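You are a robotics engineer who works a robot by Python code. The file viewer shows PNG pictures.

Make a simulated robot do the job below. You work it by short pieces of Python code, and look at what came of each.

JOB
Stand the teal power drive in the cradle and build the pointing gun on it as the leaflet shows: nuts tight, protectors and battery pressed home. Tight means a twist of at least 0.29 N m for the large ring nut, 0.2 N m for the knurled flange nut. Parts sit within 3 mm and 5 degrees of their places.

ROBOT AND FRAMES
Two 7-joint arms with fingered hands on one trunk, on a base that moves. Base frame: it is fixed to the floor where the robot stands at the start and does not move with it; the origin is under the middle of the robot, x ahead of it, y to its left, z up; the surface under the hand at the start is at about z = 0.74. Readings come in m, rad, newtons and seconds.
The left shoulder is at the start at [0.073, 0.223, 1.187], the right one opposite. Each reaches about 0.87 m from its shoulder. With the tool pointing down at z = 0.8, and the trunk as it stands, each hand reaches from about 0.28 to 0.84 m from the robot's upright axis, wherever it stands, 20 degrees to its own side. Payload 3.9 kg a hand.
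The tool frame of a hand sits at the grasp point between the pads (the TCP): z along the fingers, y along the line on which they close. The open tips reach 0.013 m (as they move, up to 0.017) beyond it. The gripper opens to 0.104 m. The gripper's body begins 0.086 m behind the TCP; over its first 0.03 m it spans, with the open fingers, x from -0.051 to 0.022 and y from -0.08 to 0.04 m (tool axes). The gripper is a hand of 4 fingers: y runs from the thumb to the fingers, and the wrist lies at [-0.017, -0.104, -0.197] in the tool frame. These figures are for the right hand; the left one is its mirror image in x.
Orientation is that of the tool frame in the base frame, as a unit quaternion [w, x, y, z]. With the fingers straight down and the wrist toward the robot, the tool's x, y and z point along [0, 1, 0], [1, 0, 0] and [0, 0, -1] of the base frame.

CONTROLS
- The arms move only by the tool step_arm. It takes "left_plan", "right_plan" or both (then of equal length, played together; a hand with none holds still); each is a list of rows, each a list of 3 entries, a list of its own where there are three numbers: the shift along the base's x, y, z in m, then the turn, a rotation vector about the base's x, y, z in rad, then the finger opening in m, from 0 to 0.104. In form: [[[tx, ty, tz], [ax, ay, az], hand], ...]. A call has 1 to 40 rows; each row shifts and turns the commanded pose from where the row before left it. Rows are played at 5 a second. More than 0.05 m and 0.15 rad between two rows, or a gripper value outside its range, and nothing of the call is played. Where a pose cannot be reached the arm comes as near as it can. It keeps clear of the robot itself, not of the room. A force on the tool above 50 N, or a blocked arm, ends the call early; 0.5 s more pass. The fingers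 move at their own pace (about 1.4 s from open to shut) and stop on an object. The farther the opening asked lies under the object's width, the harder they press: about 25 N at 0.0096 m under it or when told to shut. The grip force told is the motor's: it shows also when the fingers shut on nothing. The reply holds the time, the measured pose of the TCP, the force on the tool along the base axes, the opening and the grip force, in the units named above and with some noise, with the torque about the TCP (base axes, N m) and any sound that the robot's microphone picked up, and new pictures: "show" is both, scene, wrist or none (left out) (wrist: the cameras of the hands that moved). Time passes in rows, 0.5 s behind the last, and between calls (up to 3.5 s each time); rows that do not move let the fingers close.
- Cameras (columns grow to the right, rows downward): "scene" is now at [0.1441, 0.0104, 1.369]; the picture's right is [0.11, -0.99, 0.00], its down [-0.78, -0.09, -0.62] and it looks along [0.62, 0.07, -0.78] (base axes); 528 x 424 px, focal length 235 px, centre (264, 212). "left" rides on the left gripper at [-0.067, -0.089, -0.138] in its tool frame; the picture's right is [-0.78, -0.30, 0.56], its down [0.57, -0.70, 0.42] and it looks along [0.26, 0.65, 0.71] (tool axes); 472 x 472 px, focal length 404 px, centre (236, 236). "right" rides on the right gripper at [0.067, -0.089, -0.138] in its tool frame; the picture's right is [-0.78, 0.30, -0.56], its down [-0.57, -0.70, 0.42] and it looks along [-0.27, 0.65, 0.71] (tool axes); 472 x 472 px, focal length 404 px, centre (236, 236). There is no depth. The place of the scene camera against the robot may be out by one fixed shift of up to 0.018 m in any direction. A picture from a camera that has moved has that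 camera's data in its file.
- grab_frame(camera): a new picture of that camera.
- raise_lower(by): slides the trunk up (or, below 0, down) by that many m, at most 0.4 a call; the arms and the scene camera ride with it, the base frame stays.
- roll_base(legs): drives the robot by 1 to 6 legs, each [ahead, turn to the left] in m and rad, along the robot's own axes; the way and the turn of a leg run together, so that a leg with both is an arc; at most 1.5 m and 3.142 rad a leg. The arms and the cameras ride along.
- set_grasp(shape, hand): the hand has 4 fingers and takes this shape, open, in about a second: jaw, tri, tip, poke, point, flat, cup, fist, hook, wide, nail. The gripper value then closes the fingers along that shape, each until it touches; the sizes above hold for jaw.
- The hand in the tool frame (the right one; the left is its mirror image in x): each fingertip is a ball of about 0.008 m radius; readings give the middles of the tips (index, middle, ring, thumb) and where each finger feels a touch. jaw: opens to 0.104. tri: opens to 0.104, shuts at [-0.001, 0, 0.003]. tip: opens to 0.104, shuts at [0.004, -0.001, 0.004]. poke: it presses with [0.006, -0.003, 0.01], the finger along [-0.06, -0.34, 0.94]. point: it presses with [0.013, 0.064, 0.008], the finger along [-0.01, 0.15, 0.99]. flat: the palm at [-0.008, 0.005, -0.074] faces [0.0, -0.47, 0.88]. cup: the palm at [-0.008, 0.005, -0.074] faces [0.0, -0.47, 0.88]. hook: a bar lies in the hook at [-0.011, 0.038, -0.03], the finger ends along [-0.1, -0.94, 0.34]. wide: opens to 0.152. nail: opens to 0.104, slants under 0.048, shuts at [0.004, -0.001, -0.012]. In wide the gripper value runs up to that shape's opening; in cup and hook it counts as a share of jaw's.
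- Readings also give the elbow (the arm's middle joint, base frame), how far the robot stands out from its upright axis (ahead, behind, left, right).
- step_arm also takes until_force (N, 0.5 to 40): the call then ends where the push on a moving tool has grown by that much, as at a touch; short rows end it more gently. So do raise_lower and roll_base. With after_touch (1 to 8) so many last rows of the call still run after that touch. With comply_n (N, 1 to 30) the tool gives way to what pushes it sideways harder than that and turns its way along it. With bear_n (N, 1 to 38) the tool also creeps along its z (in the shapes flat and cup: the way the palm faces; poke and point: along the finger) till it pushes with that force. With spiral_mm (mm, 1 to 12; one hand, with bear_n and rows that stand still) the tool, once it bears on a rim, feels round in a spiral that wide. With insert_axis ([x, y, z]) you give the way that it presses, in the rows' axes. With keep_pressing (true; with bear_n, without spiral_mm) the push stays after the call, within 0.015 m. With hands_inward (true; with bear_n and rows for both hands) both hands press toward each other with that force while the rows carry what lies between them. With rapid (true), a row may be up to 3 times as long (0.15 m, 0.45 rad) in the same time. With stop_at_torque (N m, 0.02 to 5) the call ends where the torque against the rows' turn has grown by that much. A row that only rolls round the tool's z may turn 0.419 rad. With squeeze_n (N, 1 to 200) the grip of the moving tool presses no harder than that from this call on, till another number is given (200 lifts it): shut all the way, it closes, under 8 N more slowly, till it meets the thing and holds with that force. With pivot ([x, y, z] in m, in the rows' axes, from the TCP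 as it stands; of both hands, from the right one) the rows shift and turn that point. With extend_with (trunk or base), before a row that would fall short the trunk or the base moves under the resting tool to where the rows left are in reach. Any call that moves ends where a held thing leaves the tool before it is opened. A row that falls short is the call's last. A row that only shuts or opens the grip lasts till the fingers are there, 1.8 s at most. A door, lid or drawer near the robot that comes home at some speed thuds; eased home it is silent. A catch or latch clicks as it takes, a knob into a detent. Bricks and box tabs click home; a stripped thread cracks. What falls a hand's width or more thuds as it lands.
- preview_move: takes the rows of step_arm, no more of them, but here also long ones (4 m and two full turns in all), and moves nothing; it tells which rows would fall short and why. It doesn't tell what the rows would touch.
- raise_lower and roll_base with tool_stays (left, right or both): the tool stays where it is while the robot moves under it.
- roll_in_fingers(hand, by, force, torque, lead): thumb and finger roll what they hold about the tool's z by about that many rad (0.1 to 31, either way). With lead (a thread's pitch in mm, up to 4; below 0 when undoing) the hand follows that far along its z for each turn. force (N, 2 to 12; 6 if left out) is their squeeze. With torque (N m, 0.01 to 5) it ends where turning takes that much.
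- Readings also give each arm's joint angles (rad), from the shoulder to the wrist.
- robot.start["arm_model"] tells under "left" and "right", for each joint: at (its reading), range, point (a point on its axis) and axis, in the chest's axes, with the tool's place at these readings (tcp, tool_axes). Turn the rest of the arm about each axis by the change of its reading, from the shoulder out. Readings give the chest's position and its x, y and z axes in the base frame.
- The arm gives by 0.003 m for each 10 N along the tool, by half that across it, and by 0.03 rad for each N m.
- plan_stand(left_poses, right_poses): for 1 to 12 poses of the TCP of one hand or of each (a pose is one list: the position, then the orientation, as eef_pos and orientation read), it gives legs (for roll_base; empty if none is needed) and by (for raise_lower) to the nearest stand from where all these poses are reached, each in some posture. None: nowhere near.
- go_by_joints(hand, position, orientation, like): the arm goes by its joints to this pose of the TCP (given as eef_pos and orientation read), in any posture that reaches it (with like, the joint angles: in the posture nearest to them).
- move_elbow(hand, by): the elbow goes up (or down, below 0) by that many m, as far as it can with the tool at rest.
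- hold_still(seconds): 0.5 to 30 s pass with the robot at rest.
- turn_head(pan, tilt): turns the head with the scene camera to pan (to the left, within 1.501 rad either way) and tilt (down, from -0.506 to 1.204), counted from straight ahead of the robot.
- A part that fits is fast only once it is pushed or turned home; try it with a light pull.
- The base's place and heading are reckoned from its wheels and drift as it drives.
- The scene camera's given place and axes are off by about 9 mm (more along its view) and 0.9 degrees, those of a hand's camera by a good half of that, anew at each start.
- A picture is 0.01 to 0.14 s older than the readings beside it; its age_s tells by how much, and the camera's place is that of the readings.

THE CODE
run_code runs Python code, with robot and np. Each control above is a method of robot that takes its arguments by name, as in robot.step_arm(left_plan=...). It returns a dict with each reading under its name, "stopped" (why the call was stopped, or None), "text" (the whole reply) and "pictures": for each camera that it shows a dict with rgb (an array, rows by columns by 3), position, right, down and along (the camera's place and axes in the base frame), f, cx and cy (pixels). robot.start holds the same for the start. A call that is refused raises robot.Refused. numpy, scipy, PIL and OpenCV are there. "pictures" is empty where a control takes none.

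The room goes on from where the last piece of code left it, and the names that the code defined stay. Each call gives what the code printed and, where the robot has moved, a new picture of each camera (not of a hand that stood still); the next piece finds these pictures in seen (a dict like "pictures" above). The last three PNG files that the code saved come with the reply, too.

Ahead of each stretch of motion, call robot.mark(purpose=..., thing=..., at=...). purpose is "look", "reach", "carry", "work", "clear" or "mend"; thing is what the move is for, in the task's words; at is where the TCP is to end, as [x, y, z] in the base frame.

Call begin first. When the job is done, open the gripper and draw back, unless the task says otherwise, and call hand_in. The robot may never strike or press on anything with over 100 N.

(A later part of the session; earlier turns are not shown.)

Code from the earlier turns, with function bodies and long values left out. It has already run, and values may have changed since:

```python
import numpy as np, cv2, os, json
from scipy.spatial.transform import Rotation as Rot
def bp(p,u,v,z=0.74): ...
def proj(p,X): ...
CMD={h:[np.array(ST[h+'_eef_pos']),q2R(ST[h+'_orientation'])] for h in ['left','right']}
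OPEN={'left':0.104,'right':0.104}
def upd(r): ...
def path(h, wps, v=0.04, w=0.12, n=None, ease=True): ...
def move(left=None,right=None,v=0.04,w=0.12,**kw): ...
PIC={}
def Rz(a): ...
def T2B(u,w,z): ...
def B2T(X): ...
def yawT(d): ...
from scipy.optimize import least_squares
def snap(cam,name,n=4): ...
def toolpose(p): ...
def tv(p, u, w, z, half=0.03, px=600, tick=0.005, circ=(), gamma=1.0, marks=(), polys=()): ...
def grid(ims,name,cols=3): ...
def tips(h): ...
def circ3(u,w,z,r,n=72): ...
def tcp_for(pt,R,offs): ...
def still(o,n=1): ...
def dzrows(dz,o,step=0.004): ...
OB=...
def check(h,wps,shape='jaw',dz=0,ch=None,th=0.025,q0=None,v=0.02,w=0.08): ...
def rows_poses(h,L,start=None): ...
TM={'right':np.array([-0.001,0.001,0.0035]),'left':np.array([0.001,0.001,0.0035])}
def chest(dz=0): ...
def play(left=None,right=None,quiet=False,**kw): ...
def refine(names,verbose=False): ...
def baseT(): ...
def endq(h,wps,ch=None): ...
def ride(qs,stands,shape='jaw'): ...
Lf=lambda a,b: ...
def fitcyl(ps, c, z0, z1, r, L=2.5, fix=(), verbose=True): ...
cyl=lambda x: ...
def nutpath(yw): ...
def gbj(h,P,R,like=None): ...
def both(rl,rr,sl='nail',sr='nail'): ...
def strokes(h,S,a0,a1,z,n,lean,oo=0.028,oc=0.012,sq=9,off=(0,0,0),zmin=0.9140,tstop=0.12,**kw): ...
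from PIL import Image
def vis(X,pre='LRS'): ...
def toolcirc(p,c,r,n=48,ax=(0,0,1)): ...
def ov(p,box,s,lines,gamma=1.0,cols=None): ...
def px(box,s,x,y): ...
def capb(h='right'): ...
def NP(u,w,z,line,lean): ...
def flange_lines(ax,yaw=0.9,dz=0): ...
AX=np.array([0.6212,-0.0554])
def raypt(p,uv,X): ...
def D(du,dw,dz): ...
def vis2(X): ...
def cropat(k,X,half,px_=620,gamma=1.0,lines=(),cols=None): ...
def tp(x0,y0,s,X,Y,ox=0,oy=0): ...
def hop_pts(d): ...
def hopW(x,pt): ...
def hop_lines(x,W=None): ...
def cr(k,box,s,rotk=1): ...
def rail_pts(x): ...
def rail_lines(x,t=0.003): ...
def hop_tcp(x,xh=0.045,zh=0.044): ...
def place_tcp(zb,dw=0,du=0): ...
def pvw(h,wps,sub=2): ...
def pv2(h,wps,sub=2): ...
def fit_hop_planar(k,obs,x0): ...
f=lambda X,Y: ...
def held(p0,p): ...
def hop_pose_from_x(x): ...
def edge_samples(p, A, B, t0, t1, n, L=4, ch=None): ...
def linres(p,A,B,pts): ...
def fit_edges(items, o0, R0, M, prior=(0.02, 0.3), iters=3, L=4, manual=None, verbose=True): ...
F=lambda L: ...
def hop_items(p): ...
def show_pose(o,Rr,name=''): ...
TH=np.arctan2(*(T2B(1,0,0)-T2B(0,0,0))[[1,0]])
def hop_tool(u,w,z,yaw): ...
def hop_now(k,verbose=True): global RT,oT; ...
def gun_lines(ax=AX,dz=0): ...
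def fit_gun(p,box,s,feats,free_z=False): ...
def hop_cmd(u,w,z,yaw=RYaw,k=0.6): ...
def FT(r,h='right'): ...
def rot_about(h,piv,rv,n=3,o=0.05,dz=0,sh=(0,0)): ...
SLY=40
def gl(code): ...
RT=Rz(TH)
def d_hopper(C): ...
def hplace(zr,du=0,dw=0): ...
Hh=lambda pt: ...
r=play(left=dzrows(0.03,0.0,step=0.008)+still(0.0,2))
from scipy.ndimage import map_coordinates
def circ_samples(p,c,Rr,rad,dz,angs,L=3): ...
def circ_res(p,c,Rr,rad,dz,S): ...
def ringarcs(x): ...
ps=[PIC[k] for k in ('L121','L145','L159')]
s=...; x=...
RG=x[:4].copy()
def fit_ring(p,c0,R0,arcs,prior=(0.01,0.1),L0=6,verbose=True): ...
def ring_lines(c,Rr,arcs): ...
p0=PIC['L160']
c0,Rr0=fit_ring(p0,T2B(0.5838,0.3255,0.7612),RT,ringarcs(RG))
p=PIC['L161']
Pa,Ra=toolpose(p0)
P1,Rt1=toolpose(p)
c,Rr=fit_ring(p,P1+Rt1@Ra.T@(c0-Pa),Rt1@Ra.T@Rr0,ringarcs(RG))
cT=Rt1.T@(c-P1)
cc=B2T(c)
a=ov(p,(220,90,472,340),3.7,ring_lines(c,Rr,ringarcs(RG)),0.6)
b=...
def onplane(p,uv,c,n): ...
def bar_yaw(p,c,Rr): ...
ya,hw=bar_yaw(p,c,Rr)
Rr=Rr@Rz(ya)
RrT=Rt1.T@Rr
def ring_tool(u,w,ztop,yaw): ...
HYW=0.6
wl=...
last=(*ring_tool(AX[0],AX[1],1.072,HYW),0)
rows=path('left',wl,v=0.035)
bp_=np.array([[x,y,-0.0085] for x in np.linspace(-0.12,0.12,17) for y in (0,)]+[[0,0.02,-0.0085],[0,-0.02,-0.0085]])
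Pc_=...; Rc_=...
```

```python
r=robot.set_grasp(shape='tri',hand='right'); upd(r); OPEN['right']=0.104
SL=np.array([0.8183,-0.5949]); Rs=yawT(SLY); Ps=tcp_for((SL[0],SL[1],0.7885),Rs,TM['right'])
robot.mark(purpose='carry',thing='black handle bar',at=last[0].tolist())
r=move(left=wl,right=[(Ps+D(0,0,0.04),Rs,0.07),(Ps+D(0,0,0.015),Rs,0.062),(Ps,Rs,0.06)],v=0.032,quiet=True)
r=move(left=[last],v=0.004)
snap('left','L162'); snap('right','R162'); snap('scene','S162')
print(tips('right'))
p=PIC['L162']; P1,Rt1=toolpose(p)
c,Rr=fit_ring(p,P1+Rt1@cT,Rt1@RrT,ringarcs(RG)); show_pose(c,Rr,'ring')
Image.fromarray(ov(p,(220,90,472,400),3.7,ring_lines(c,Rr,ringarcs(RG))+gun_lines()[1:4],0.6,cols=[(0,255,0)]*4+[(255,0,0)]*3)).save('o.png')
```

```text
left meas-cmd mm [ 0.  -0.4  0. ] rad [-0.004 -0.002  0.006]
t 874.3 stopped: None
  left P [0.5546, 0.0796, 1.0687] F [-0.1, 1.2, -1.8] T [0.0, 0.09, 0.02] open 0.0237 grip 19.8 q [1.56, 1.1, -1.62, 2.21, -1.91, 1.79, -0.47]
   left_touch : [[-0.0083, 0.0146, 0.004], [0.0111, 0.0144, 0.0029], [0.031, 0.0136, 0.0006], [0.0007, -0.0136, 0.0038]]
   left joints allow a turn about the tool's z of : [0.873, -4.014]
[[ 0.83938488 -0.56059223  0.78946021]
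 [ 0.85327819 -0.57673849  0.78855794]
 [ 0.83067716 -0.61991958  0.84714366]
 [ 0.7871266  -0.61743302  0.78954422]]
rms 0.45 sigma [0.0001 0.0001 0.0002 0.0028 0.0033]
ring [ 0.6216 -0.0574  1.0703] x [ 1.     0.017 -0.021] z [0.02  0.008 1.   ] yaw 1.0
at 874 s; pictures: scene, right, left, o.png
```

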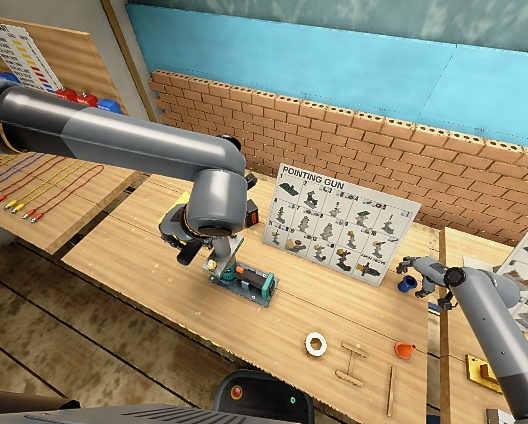

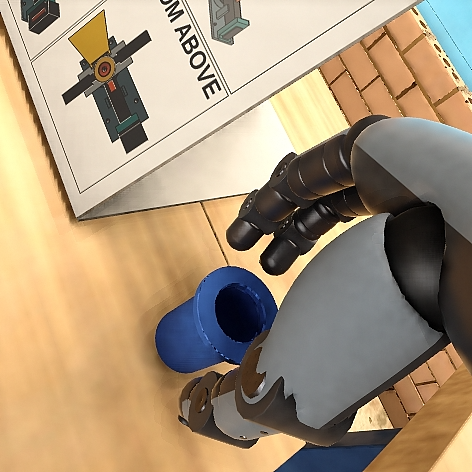

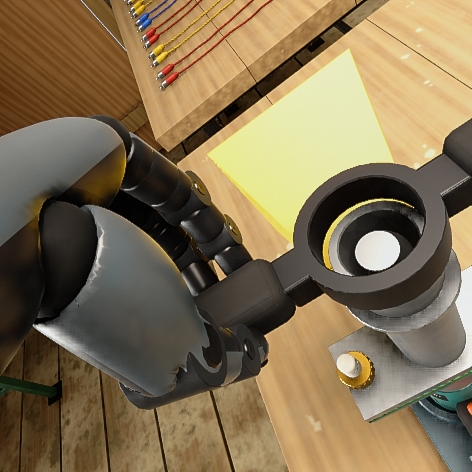

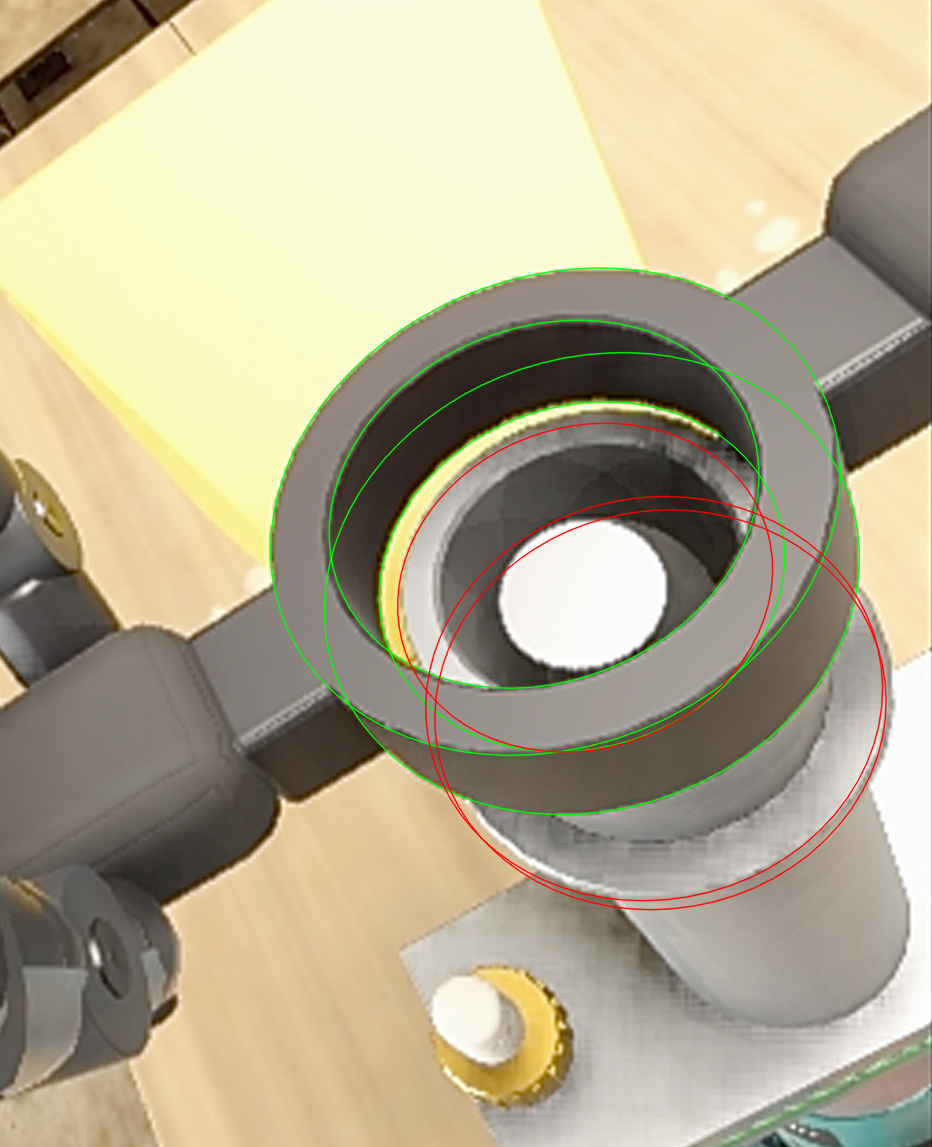

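```python
def fit_c(p,c0,rad,angs,L0=6,freer=False):
    x=np.r_[c0[:2],rad]; z=c0[2]
    for it in range(3):
        S=circ_samples(p,T2B(x[0],x[1],z),RT,x[2],0,angs,L0 if it==0 else 2)
        s=least_squares(lambda y: np.r_[circ_res(p,T2B(y[0],y[1],z),RT,y[2],0,S),(y[2]-rad)/(0.002 if freer else 0.00005)],x,x_scale=0.001,loss='soft_l1',f_scale=0.5); x=s.x
    return np.round(x,4),round(float(np.std(s.fun)),2)
for fr in (False,True):
    print('top outer',fit_c(p,(0.622,-0.054,1.047),0.0215,np.arange(50,170,8),3,fr))
    print('top inner',fit_c(p,(0.622,-0.054,1.047),0.0172,np.arange(30,200,8),3,fr))
    print('auger',fit_c(p,(0.621,-0.056,1.045),0.0095,np.arange(0,360,15),4,fr))
    print('collar inner',fit_c(p,(0.622,-0.054,1.011),0.022,np.arange(215,330,8),4,fr))
    print('base',fit_c(p,(0.622,-0.054,0.9047),0.022,np.arange(215,330,8),4,fr))
    print('collar outer',fit_c(p,(0.622,-0.054,1.0075),0.029,np.r_[np.arange(200,235,6),np.arange(320,355,6)],4,fr))
```

```text
top outer (array([ 0.6235, -0.0525,  0.0215]), 1.01)
top inner (array([ 0.6224, -0.0549,  0.0172]), 0.35)
auger (array([ 0.6211, -0.0563,  0.0096]), 0.39)
collar inner (array([ 0.6229, -0.0545,  0.022 ]), 0.63)
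base (array([ 0.6225, -0.0549,  0.022 ]), 0.63)
collar outer (array([ 0.6229, -0.0542,  0.029 ]), 0.8)
top outer (array([ 0.6224, -0.0496,  0.0193]), 0.76)
top inner (array([ 0.6227, -0.0553,  0.0176]), 0.48)
auger (array([ 0.6211, -0.0562,  0.0097]), 0.25)
collar inner (array([ 0.623 , -0.055 ,  0.0215]), 0.6)
base (array([ 0.6224, -0.0546,  0.0223]), 0.4)
collar outer (array([ 0.623 , -0.0544,  0.0289]), 0.8)
at 874 s; pictures: none, as the robot has not moved
```

```python
ya,hw=bar_yaw(p,c,Rr); Rr=Rr@Rz(ya); show_pose(c,Rr,'ring')
cT=Rt1.T@(c-P1); RrT=Rt1.T@Rr
def errs(h,p):
    P1,Rt1=toolpose(p); return P1-CMD[h][0],Rot.from_matrix(Rt1@CMD[h][1].T).as_rotvec()
err,eR=errs('left',p); print(err,eR)
def ring_cmd(u,w,z,yaw=HYW):
    P,R=ring_tool(u,w,z,yaw); return P-err,Rot.from_rotvec(-eR).as_matrix()@R
BX=np.array([0.6227,-0.0547])
r=play(left=rows_poses('left',[(*ring_cmd(BX[0]-0.0005,BX[1]-0.001,1.0695),0),(*ring_cmd(*BX,1.0685),0),(*ring_cmd(*BX,1.067),0)]))
snap('left','L163'); p=PIC['L163']; P1,Rt1=toolpose(p)
c,Rr=fit_ring(p,P1+Rt1@cT,Rt1@RrT,ringarcs(RG)); show_pose(c,Rr,'ring')
print('top inner',fit_c(p,(*BX,1.047),0.0172,np.arange(30,200,8),3),'base',fit_c(p,(*BX,0.9047),0.0222,np.arange(215,330,8),4),'collar',fit_c(p,(*BX,1.011),0.0217,np.arange(215,330,8),4))
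```

```text
ring [ 0.6216 -0.0574  1.0703] x [ 1.     0.004 -0.021] z [0.02  0.008 1.   ] yaw 0.2
[ 0.00083565 -0.00134585 -0.00025841] [-0.00402758 -0.00235541  0.00645571]
left meas-cmd mm [ 0.7 -1.1  1.7] rad [-0.001 -0.002  0.007]
t 875.1 stopped: None
  left P [0.5558, 0.0814, 1.0658] F [-0.3, -0.2, -1.3] T [0.0, 0.08, -0.01] open 0.0237 grip 20.4 q [1.55, 1.09, -1.63, 2.22, -1.94, 1.79, -0.44]
   left_touch : [[-0.0089, 0.0155, 0.0043], [0.0113, 0.0138, 0.0032], [0.0309, 0.0133, 0.0003], [0.001, -0.014, 0.0024]]
   left joints allow a turn about the tool's z of : [0.873, -4.014]
rms 0.44 sigma [0.0001 0.0001 0.0002 0.003  0.0033]
ring [ 0.6227 -0.0541  1.0682] x [1.    0.011 0.003] z [-0.003 -0.002  1.   ] yaw 0.6
top inner (array([ 0.623 , -0.0541,  0.0172]), 0.62) base (array([ 0.6229, -0.0542,  0.0222]), 0.56) collar (array([ 0.6238, -0.0541,  0.0217]), 0.54)
at 875 s; pictures: scene, left
```

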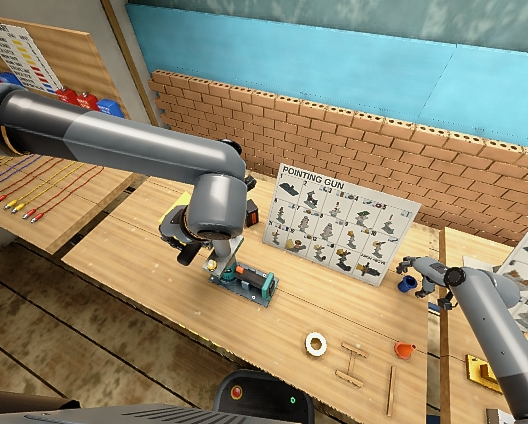

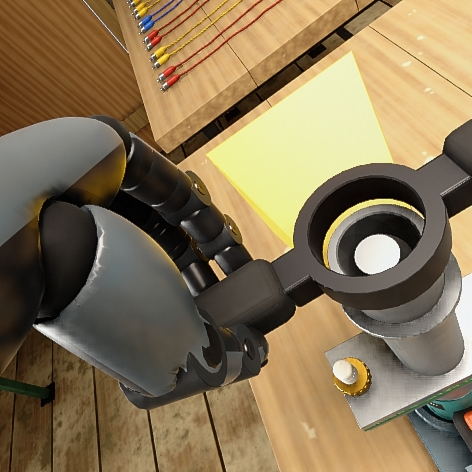

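```python
P,R=CMD['left']
robot.mark(purpose='work',thing='black handle bar',at=(P-np.array([0,0,0.039])).tolist())
L=[(P+D(0.0003,0,-z),R,0) for z in [0.0015,0.003,0.005,0.007,0.010,0.014,0.018]]
r=play(left=rows_poses('left',L)+still(0,3),until_force=2.0); print(FT(r,'left'))
cT=Rt1.T@(c-P1); RrT=Rt1.T@Rr
snap('left','L164'); p=PIC['L164']; P1,Rt1=toolpose(p)
c,Rr=fit_ring(p,P1+Rt1@cT,Rt1@RrT,[ringarcs(RG)[i] for i in (0,1,3)]); show_pose(c,Rr,'ring')
```

```text
left meas-cmd mm [ 0.1 -1.3  0.8] rad [-0.001 -0.002  0.007]
t 877.3 stopped: None
  left P [0.5555, 0.0813, 1.0469] F [-0.4, -0.3, -1.5] T [-0.03, 0.04, -0.03] open 0.0237 grip 20.1 q [1.52, 1.07, -1.65, 2.2, -1.97, 1.77, -0.42]
   left_mean force : [-0.15, -0.12, -1.28]
   left_touch : [[-0.0087, 0.0138, 0.0039], [0.0108, 0.0143, 0.0038], [0.0313, 0.0147, 0.0001], [-0.0007, -0.0143, 0.0025]]
   right_mean force : [-0.03, 0.29, 0.05]
   left joints allow a turn about the tool's z of : [1.222, -4.014]
(array([-0.17, -0.08, -1.28]), array([-0.02 ,  0.046, -0.03 ]))
rms 0.62 sigma [0.0001 0.0001 0.0002 0.0036 0.0046]
ring [ 0.6226 -0.0543  1.0508] x [1.    0.011 0.011] z [-0.011  0.015  1.   ] yaw 0.6
at 877 s; pictures: scene, left
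```

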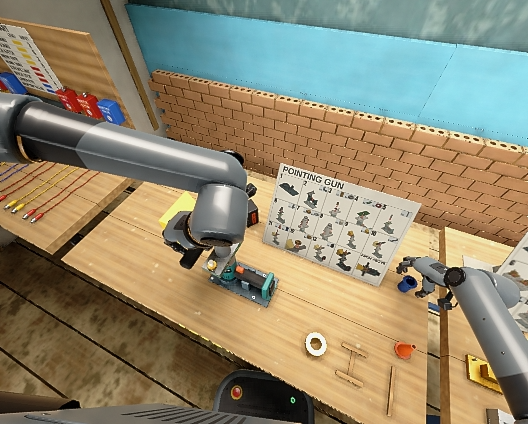

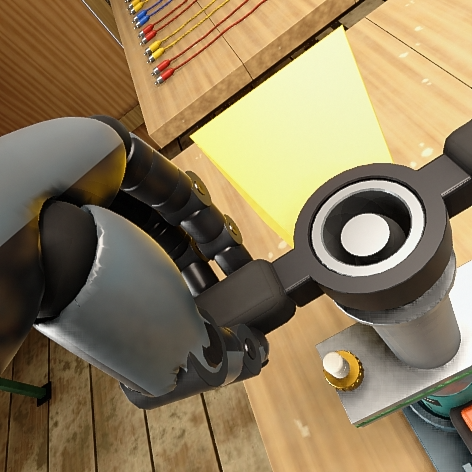

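```python
P,R=CMD['left']
L=[(P+D(0,0,-z),R,0) for z in [0.004,0.009,0.014,0.018,0.020,0.022,0.024,0.026,0.028]]
r=play(left=rows_poses('left',L),until_force=2.0); print(FT(r,'left'))
snap('left','L165'); p=PIC['L165']; P1,Rt1=toolpose(p)
arcs2=[(RG[0],0,np.r_[np.arange(22,50,5),np.arange(130,160,5)]),(RG[0],-RG[3],np.arange(225,316,10)),(RG[0],0,np.arange(210,330,10))]
c,Rr=fit_ring(p,P1+Rt1@cT,Rt1@RrT,arcs2,prior=(0.003,0.02)); ya,hw=bar_yaw(p,c,Rr); Rr=Rr@Rz(ya); show_pose(c,Rr,'ring')
Image.fromarray(ov(p,(220,90,472,400),3.7,ring_lines(c,Rr,ringarcs(RG)),0.6)).save('o.png')
```

```text
left meas-cmd mm [-0.  -2.  12.9] rad [-0.001 -0.004  0.005]
t 878.9 stopped: stopped in row 5 (left hand): the force on the tool changed by as much as was asked; the commanded pose now lies on the row's line, as far along as the tool got
  left P [0.5554, 0.0806, 1.031] F [-0.6, -1.2, -0.7] T [-0.01, 0.05, -0.07] open 0.0237 grip 19.7 q [1.49, 1.04, -1.67, 2.18, -2.01, 1.76, -0.4]
   left_touch : [[-0.0084, 0.0151, 0.0044], [0.0108, 0.0142, 0.0031], [0.031, 0.0126, -0.0003], [0.0001, -0.0138, 0.0028]]
   left joints allow a turn about the tool's z of : [1.92, -4.014]
   stopped in row 5 (left hand) : the force on the tool changed by as much as was asked; the commanded pose now lies on the row's line, as far along as the tool got
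(array([-0.87, -1.02, -0.7 ]), array([ 0.002,  0.051, -0.07 ]))
rms 0.75 sigma [0.0001 0.0001 0.0002 0.0035 0.0038]
ring [ 0.6224 -0.0545  1.0338] x [1.    0.017 0.004] z [-0.005  0.024  1.   ] yaw 1.0
at 879 s; pictures: scene, left, o.png
```

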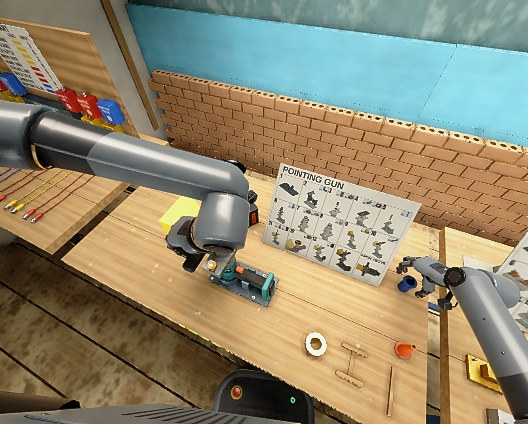

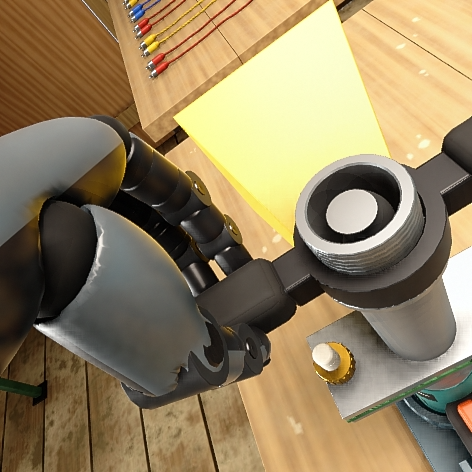

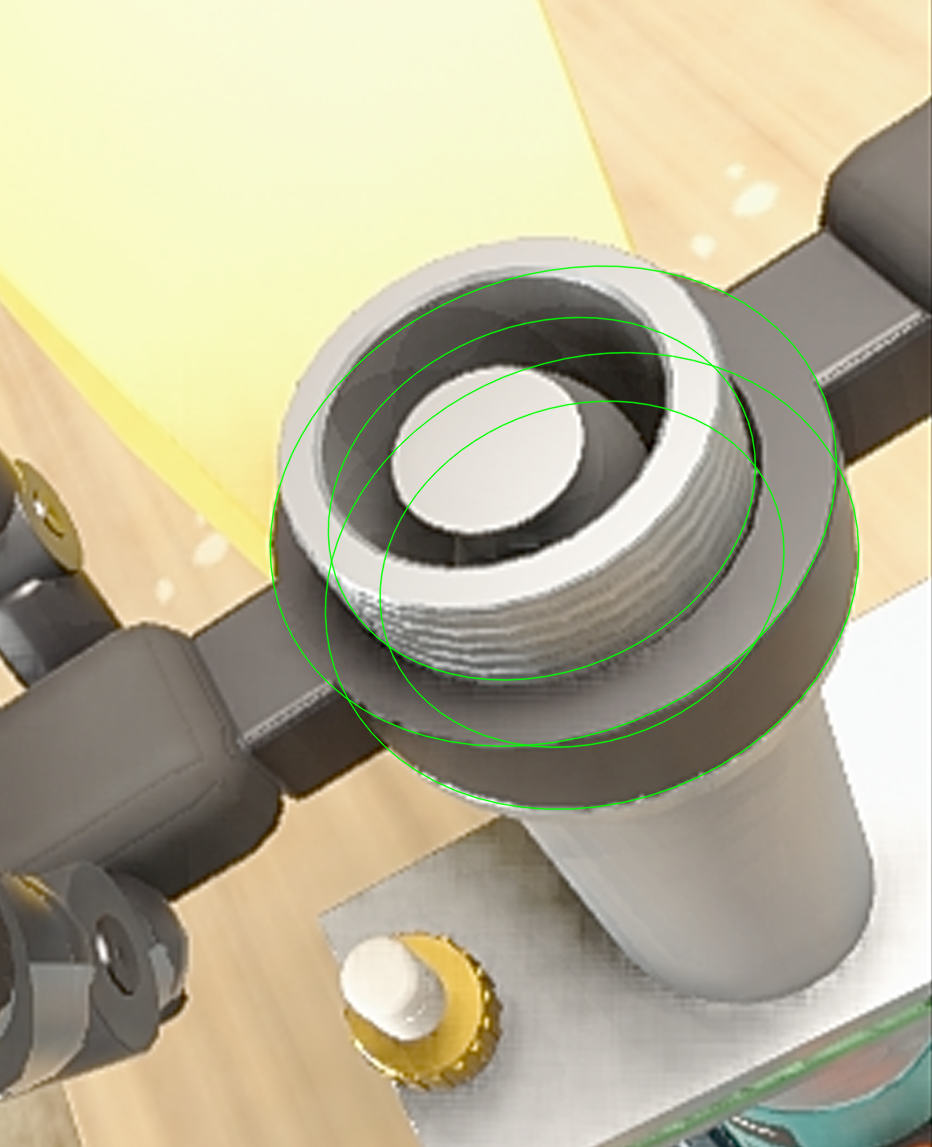

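```python
P,R=CMD['left']
L=[(P+D(-0.0005,-0.0005,-z),R,0) for z in [0.001,0.0025,0.004,0.0055,0.007,0.0085,0.010,0.0115]]
r=play(left=rows_poses('left',L),until_force=3.0); print(FT(r,'left'))
snap('left','L166'); p=PIC['L166']; P1,Rt1=toolpose(p)
c,Rr=fit_ring(p,P1+Rt1@cT,Rt1@RrT,arcs2,prior=(0.003,0.02)); ya,hw=bar_yaw(p,c,Rr); Rr=Rr@Rz(ya); show_pose(c,Rr,'ring')
Image.fromarray(ov(p,(220,90,472,400),3.7,ring_lines(c,Rr,ringarcs(RG)),0.6)).save('o.png')
```

```text
left meas-cmd mm [1.  0.4 9.8] rad [ 0.002 -0.002  0.   ]
t 880.3 stopped: stopped in row 4 (left hand): the force on the tool changed by as much as was asked; the commanded pose now lies on the row's line, as far along as the tool got
  left P [0.556, 0.0804, 1.0293] F [-0.2, -0.6, 0.6] T [-0.02, -0.02, -0.08] open 0.0237 grip 20.3 q [1.49, 1.04, -1.67, 2.18, -2.01, 1.75, -0.4]
   left_touch : [[-0.0089, 0.0135, 0.0042], [0.0114, 0.014, 0.0033], [0.031, 0.0134, -0.0001], [-0.0003, -0.0139, 0.0036]]
   left joints allow a turn about the tool's z of : [1.92, -4.014]
   stopped in row 4 (left hand) : the force on the tool changed by as much as was asked; the commanded pose now lies on the row's line, as far along as the tool got
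(array([-0.34, -0.54,  0.6 ]), array([-0.024, -0.015, -0.08 ]))
rms 0.84 sigma [0.0001 0.0001 0.0003 0.0039 0.0042]
ring [ 0.6224 -0.0546  1.035 ] x [0.999 0.017 0.034] z [-0.034  0.03   0.999] yaw 1.0
at 880 s; pictures: scene, o.png
```

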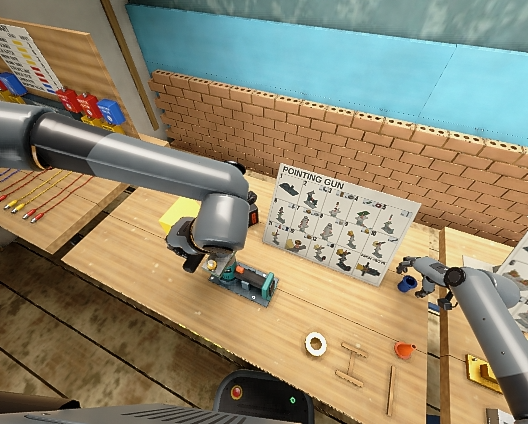

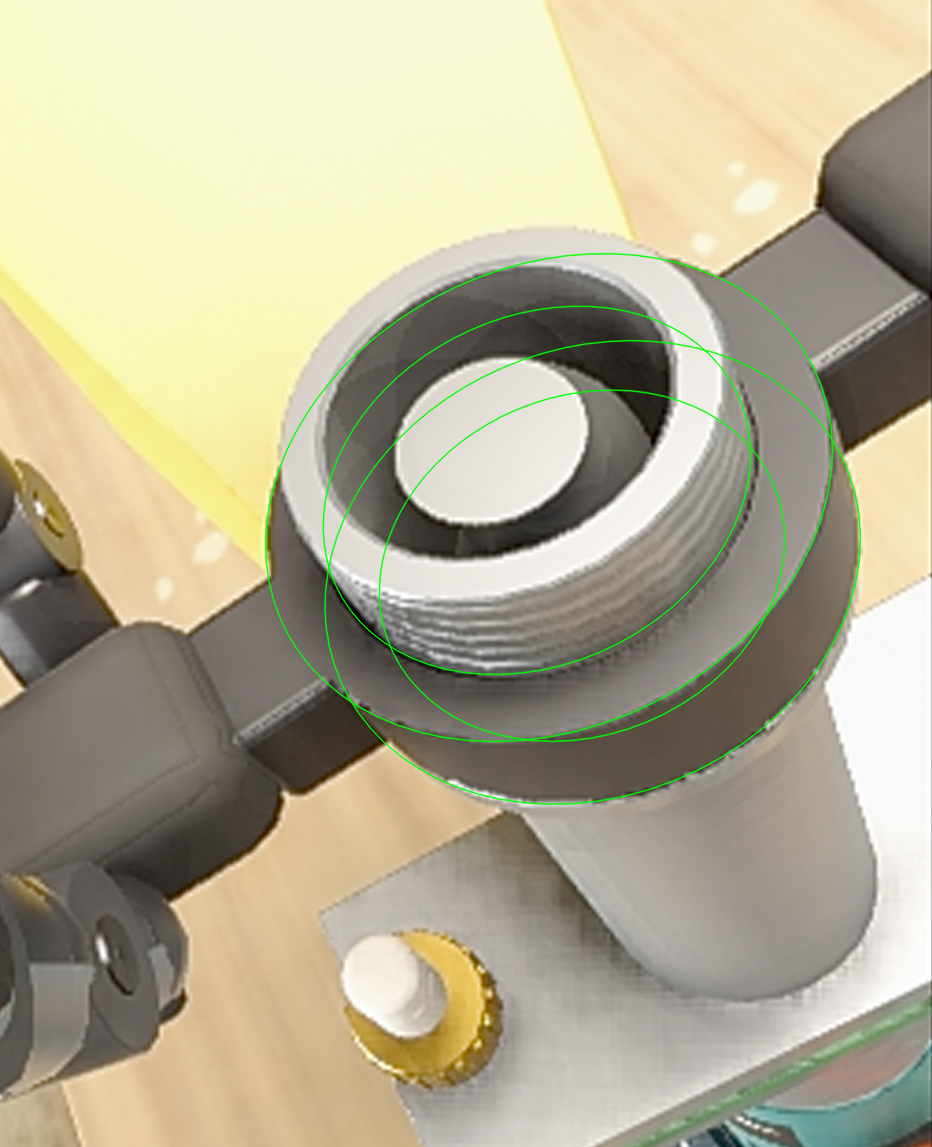

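```python
p=PIC['R131']
print('top inner',fit_c(p,(0.622,-0.055,1.047),0.0172,np.arange(-60,200,8),6,True))
def fit_stack(ps,x0):
    # axis u,w ; top z fixed; collar top z, radii
    pass
ims=[]
for k,ax in (('R131',None),('L162',(0.6227,-0.0547)),('R124',None)):
    p=PIC[k]
    if ax is None:
        cam=B2T(np.array(p['position'])); az=np.degrees(np.arctan2(cam[1]+0.055,cam[0]-0.622))
        xb,_=fit_c(p,(0.622,-0.055,0.9047),0.0222,az+np.arange(-70,71,8),5); ax=xb[:2]
    print(k,ax)
    L=[circ3(*ax,1.047,0.0215),circ3(*ax,1.031,0.022),circ3(*ax,1.011,0.022),circ3(*ax,1.011,0.029),circ3(*ax,1.015,0.022),circ3(*ax,1.015,0.029),circ3(*ax,0.9047,0.022)]
    ims.append(cropat(k,T2B(*ax,1.015),0.04,px_=930,lines=L,cols=[(0,255,0),(0,255,0),(255,0,0),(255,0,0),(0,200,255),(0,200,255),(0,255,0)],gamma=0.8))
grid(ims[:2],'o.png',cols=2)
```

```text
top inner (array([ 0.6227, -0.0539,  0.0172]), 0.13)
R131 [ 0.6223 -0.0548]
L162 (0.6227, -0.0547)
R124 [ 0.6219 -0.0552]
at 880 s; pictures: o.png
```

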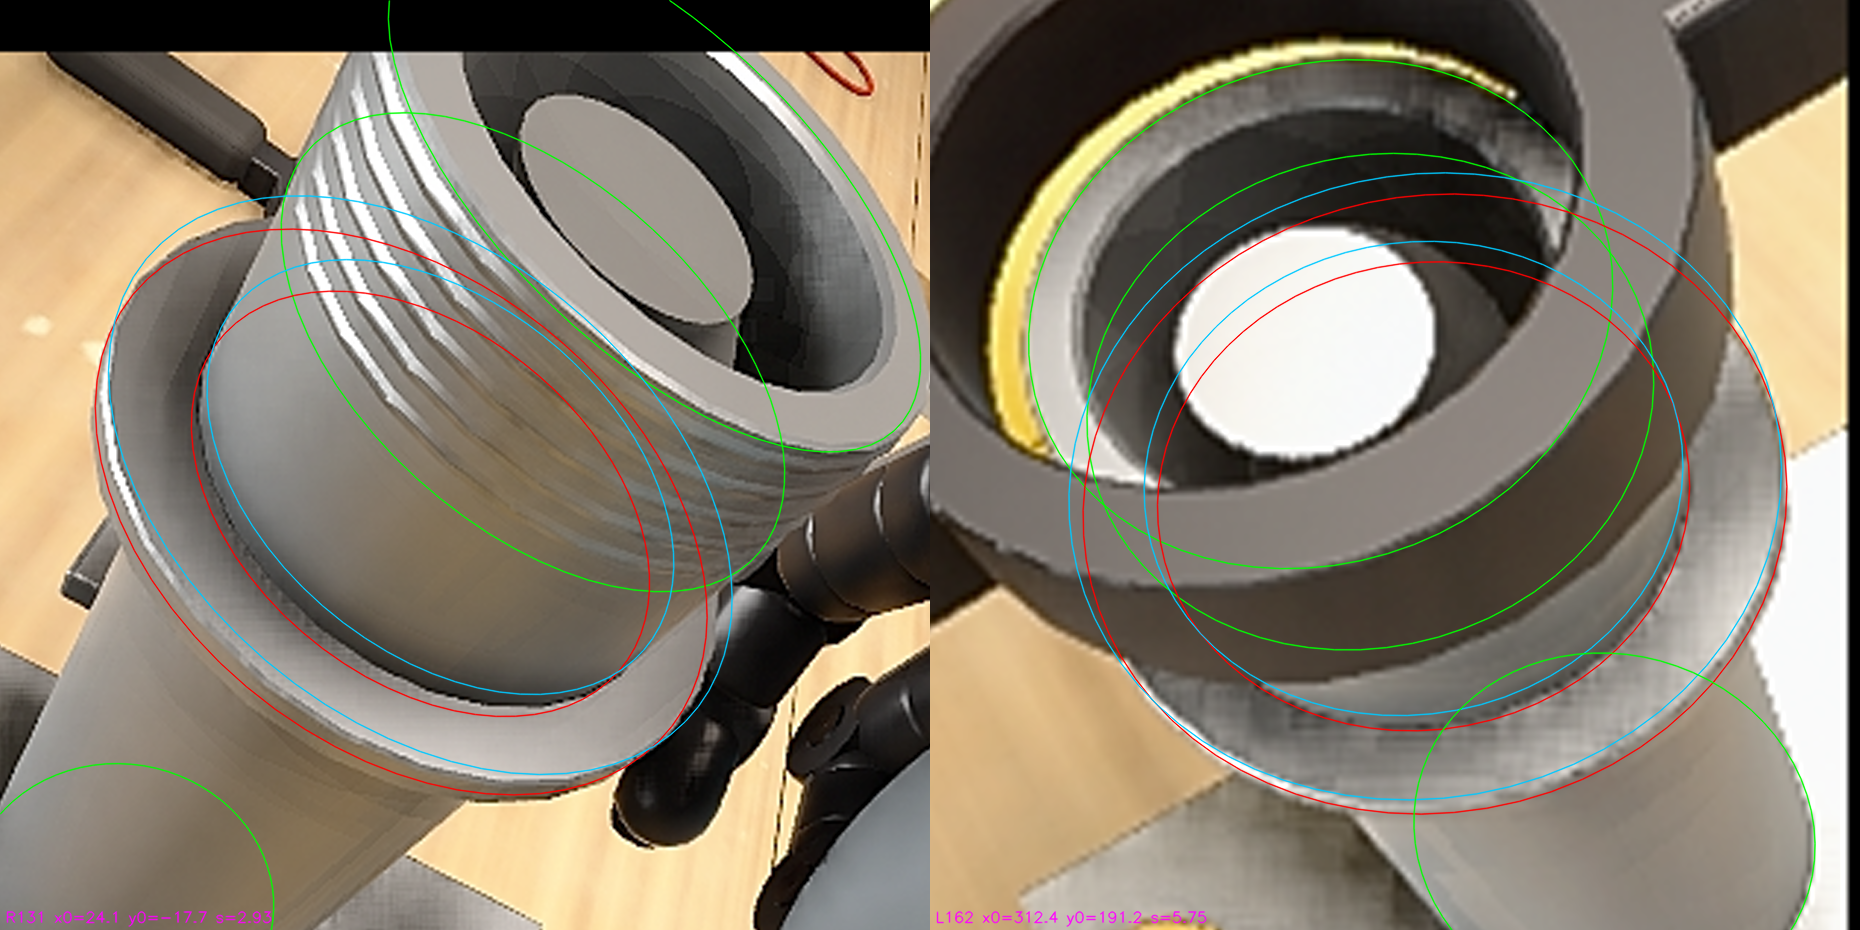

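```python
P,R=CMD['left']
robot.mark(purpose='clear',thing='black handle bar',at=(P+D(0,0,0.05)).tolist())
r=play(left=rows_poses('left',[(P+D(0,0,0.0015),R,0.0),(P+D(0,0,0.002),R,0.032),(P+D(0,0,0.002),R,0.046)])+dzrows(0.045,0.046,step=0.015))
snap('left','L167'); p=PIC['L167']
c,Rr=fit_ring(p,T2B(0.6226,-0.0545,1.0315),Rz(TH+np.radians(1)),arcs2,prior=(0.003,0.03),L0=4); ya,hw=bar_yaw(p,c,Rr); Rr=Rr@Rz(ya); show_pose(c,Rr,'ring')
xb,_=fit_c(p,(0.6226,-0.0545,1.047),0.0172,np.arange(0,360,10),5,True); print(xb,_)
L=[circ3(*xb[:2],1.047,0.0215),circ3(*xb[:2],1.0313,0.0294),circ3(*xb[:2],1.0133,0.0294)]
Image.fromarray(ov(p,(240,160,472,440),4.2,L,0.6)).save('o.png')
```

```text
left meas-cmd mm [-3.1  0.8 -0.6] rad [0. 0. 0.]
t 882.8 stopped: None
  left P [0.5529, 0.0812, 1.0757] F [-0.1, 0.6, 0.0] T [-0.01, 0.02, 0.0] open 0.045 grip 0.1 q [1.56, 1.11, -1.61, 2.23, -1.92, 1.81, -0.45]
   left joints allow a turn about the tool's z of : [0.873, -4.014]
rms 0.7 sigma [0.0001 0.0001 0.0003 0.0045 0.0056]
ring [ 0.622  -0.0542  1.0338] x [1.    0.001 0.013] z [-0.013  0.027  1.   ] yaw 0.1
[ 0.6223 -0.0539  0.0173] 0.31
at 883 s; pictures: scene, left, o.png
```

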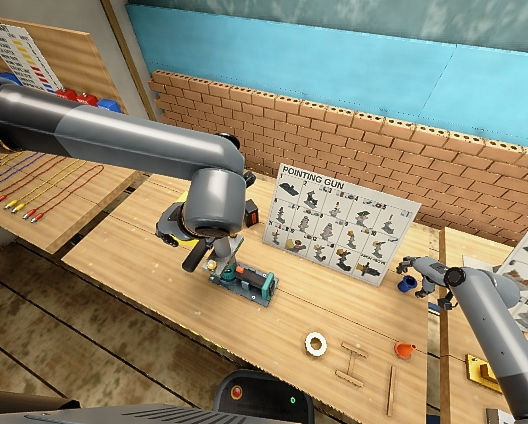

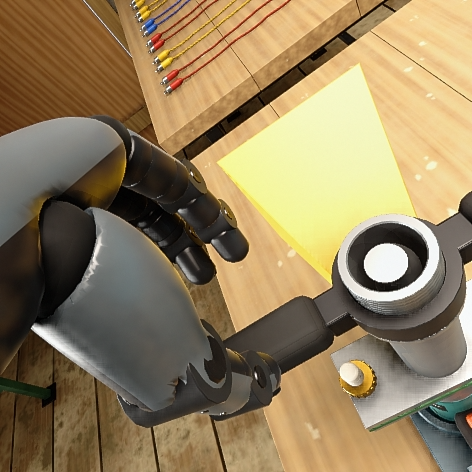

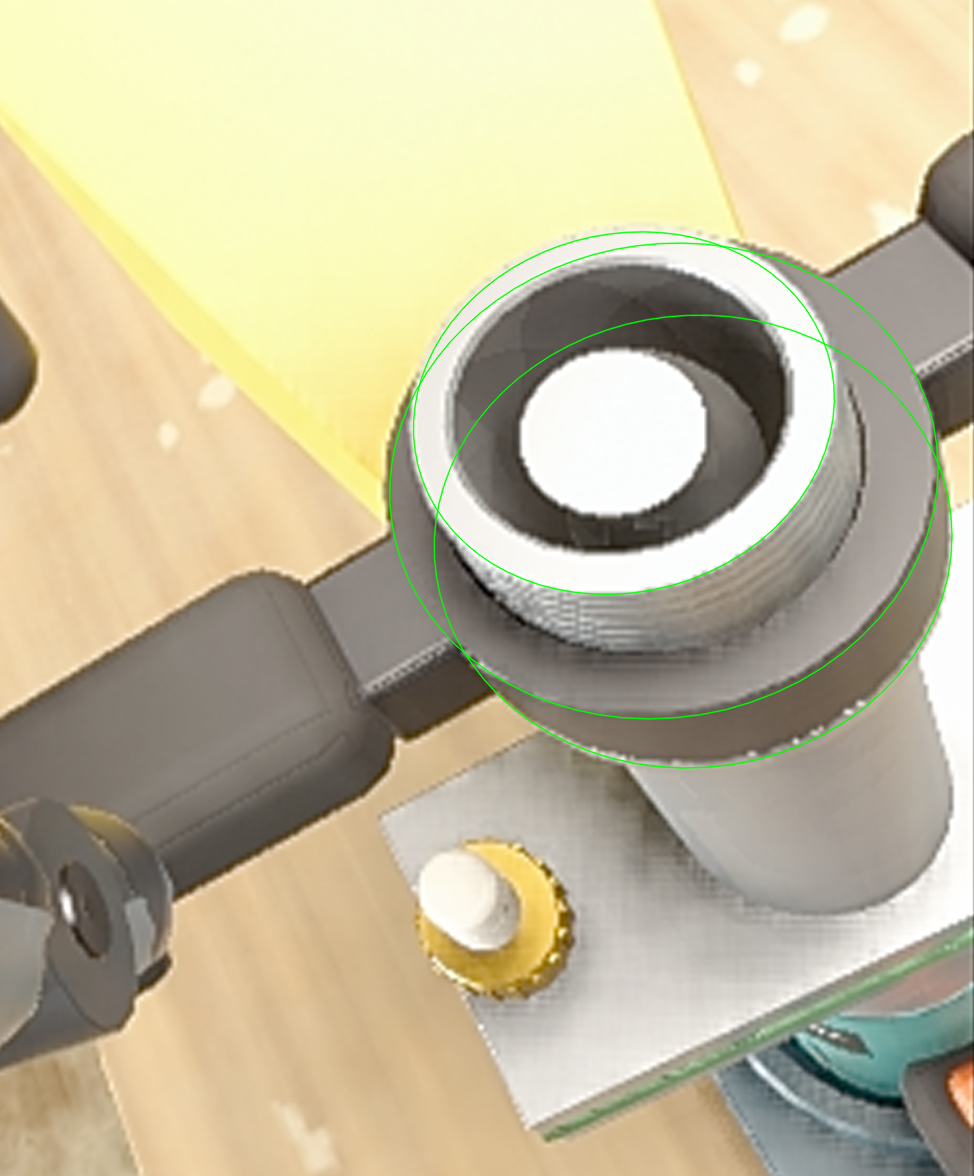

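```python
Xb=T2B(0.86,-0.01,0.79)
vb=vis2(Xb); print(vb[:50])
cands=['R158','L93','L92','L103','R0','L0','S159','S3','L61']
grid([cropat(k,Xb,0.07,gamma=0.6) for k in cands],'o.png')
```

```text
[('R85', 1.3, -148, 44), ('R90', 1.26, -148, 45), ('R22', 1.21, -156, 36), ('R82', 1.21, -153, 44), ('R47', 1.2, -156, 36), ('R79', 1.2, -153, 42), ('R83', 1.2, -154, 43), ('R78', 1.18, -153, 43), ('R66', 1.17, -151, 44), ('R84_0', 1.17, -153, 42), ('R84_1', 1.17, -153, 42), ('R84_2', 1.17, -153, 42), ('R84_3', 1.17, -152, 42), ('R84_4', 1.17, -152, 43), ('R129', 1.16, -153, 43), ('R77', 1.15, -153, 44), ('R128', 1.15, -153, 43), ('R130', 1.15, -154, 43), ('R65', 1.14, -151, 45), ('R127', 1.13, -154, 44), ('R80', 1.12, -160, 40), ('R125', 1.12, -153, 44), ('R126', 1.12, -153, 44), ('R32', 1.11, -156, 39), ('R21', 1.1, -156, 41), ('R124', 1.1, -154, 45), ('R23', 1.09, -156, 42), ('R29', 1.09, -156, 40), ('R30', 1.09, -156, 40), ('R46', 1.09, -156, 40), ('R31', 1.08, -156, 40), ('R86', 1.08, -163, 42), ('R131', 1.08, -153, 46), ('R81', 1.07, -165, 40), ('R91', 1.07, -160, 42), ('R28', 1.06, -156, 41), ('L16', 1.03, 134, 44), ('L15', 1.02, 134, 44), ('L21', 1.02, 134, 44), ('L23', 1.02, 134, 44), ('L49', 0.99, 130, 24), ('L50', 0.99, 130, 24), ('L51', 0.94, 130, 28), ('L54', 0.9, 145, 29), ('L43', 0.85, 132, 37), ('L46', 0.85, 132, 37), ('L47', 0.85, 132, 37), ('L61', 0.85, 146, 44), ('L65', 0.85, 146, 44), ('L66', 0.85, 146, 44)]
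at 883 s; pictures: o.png
```

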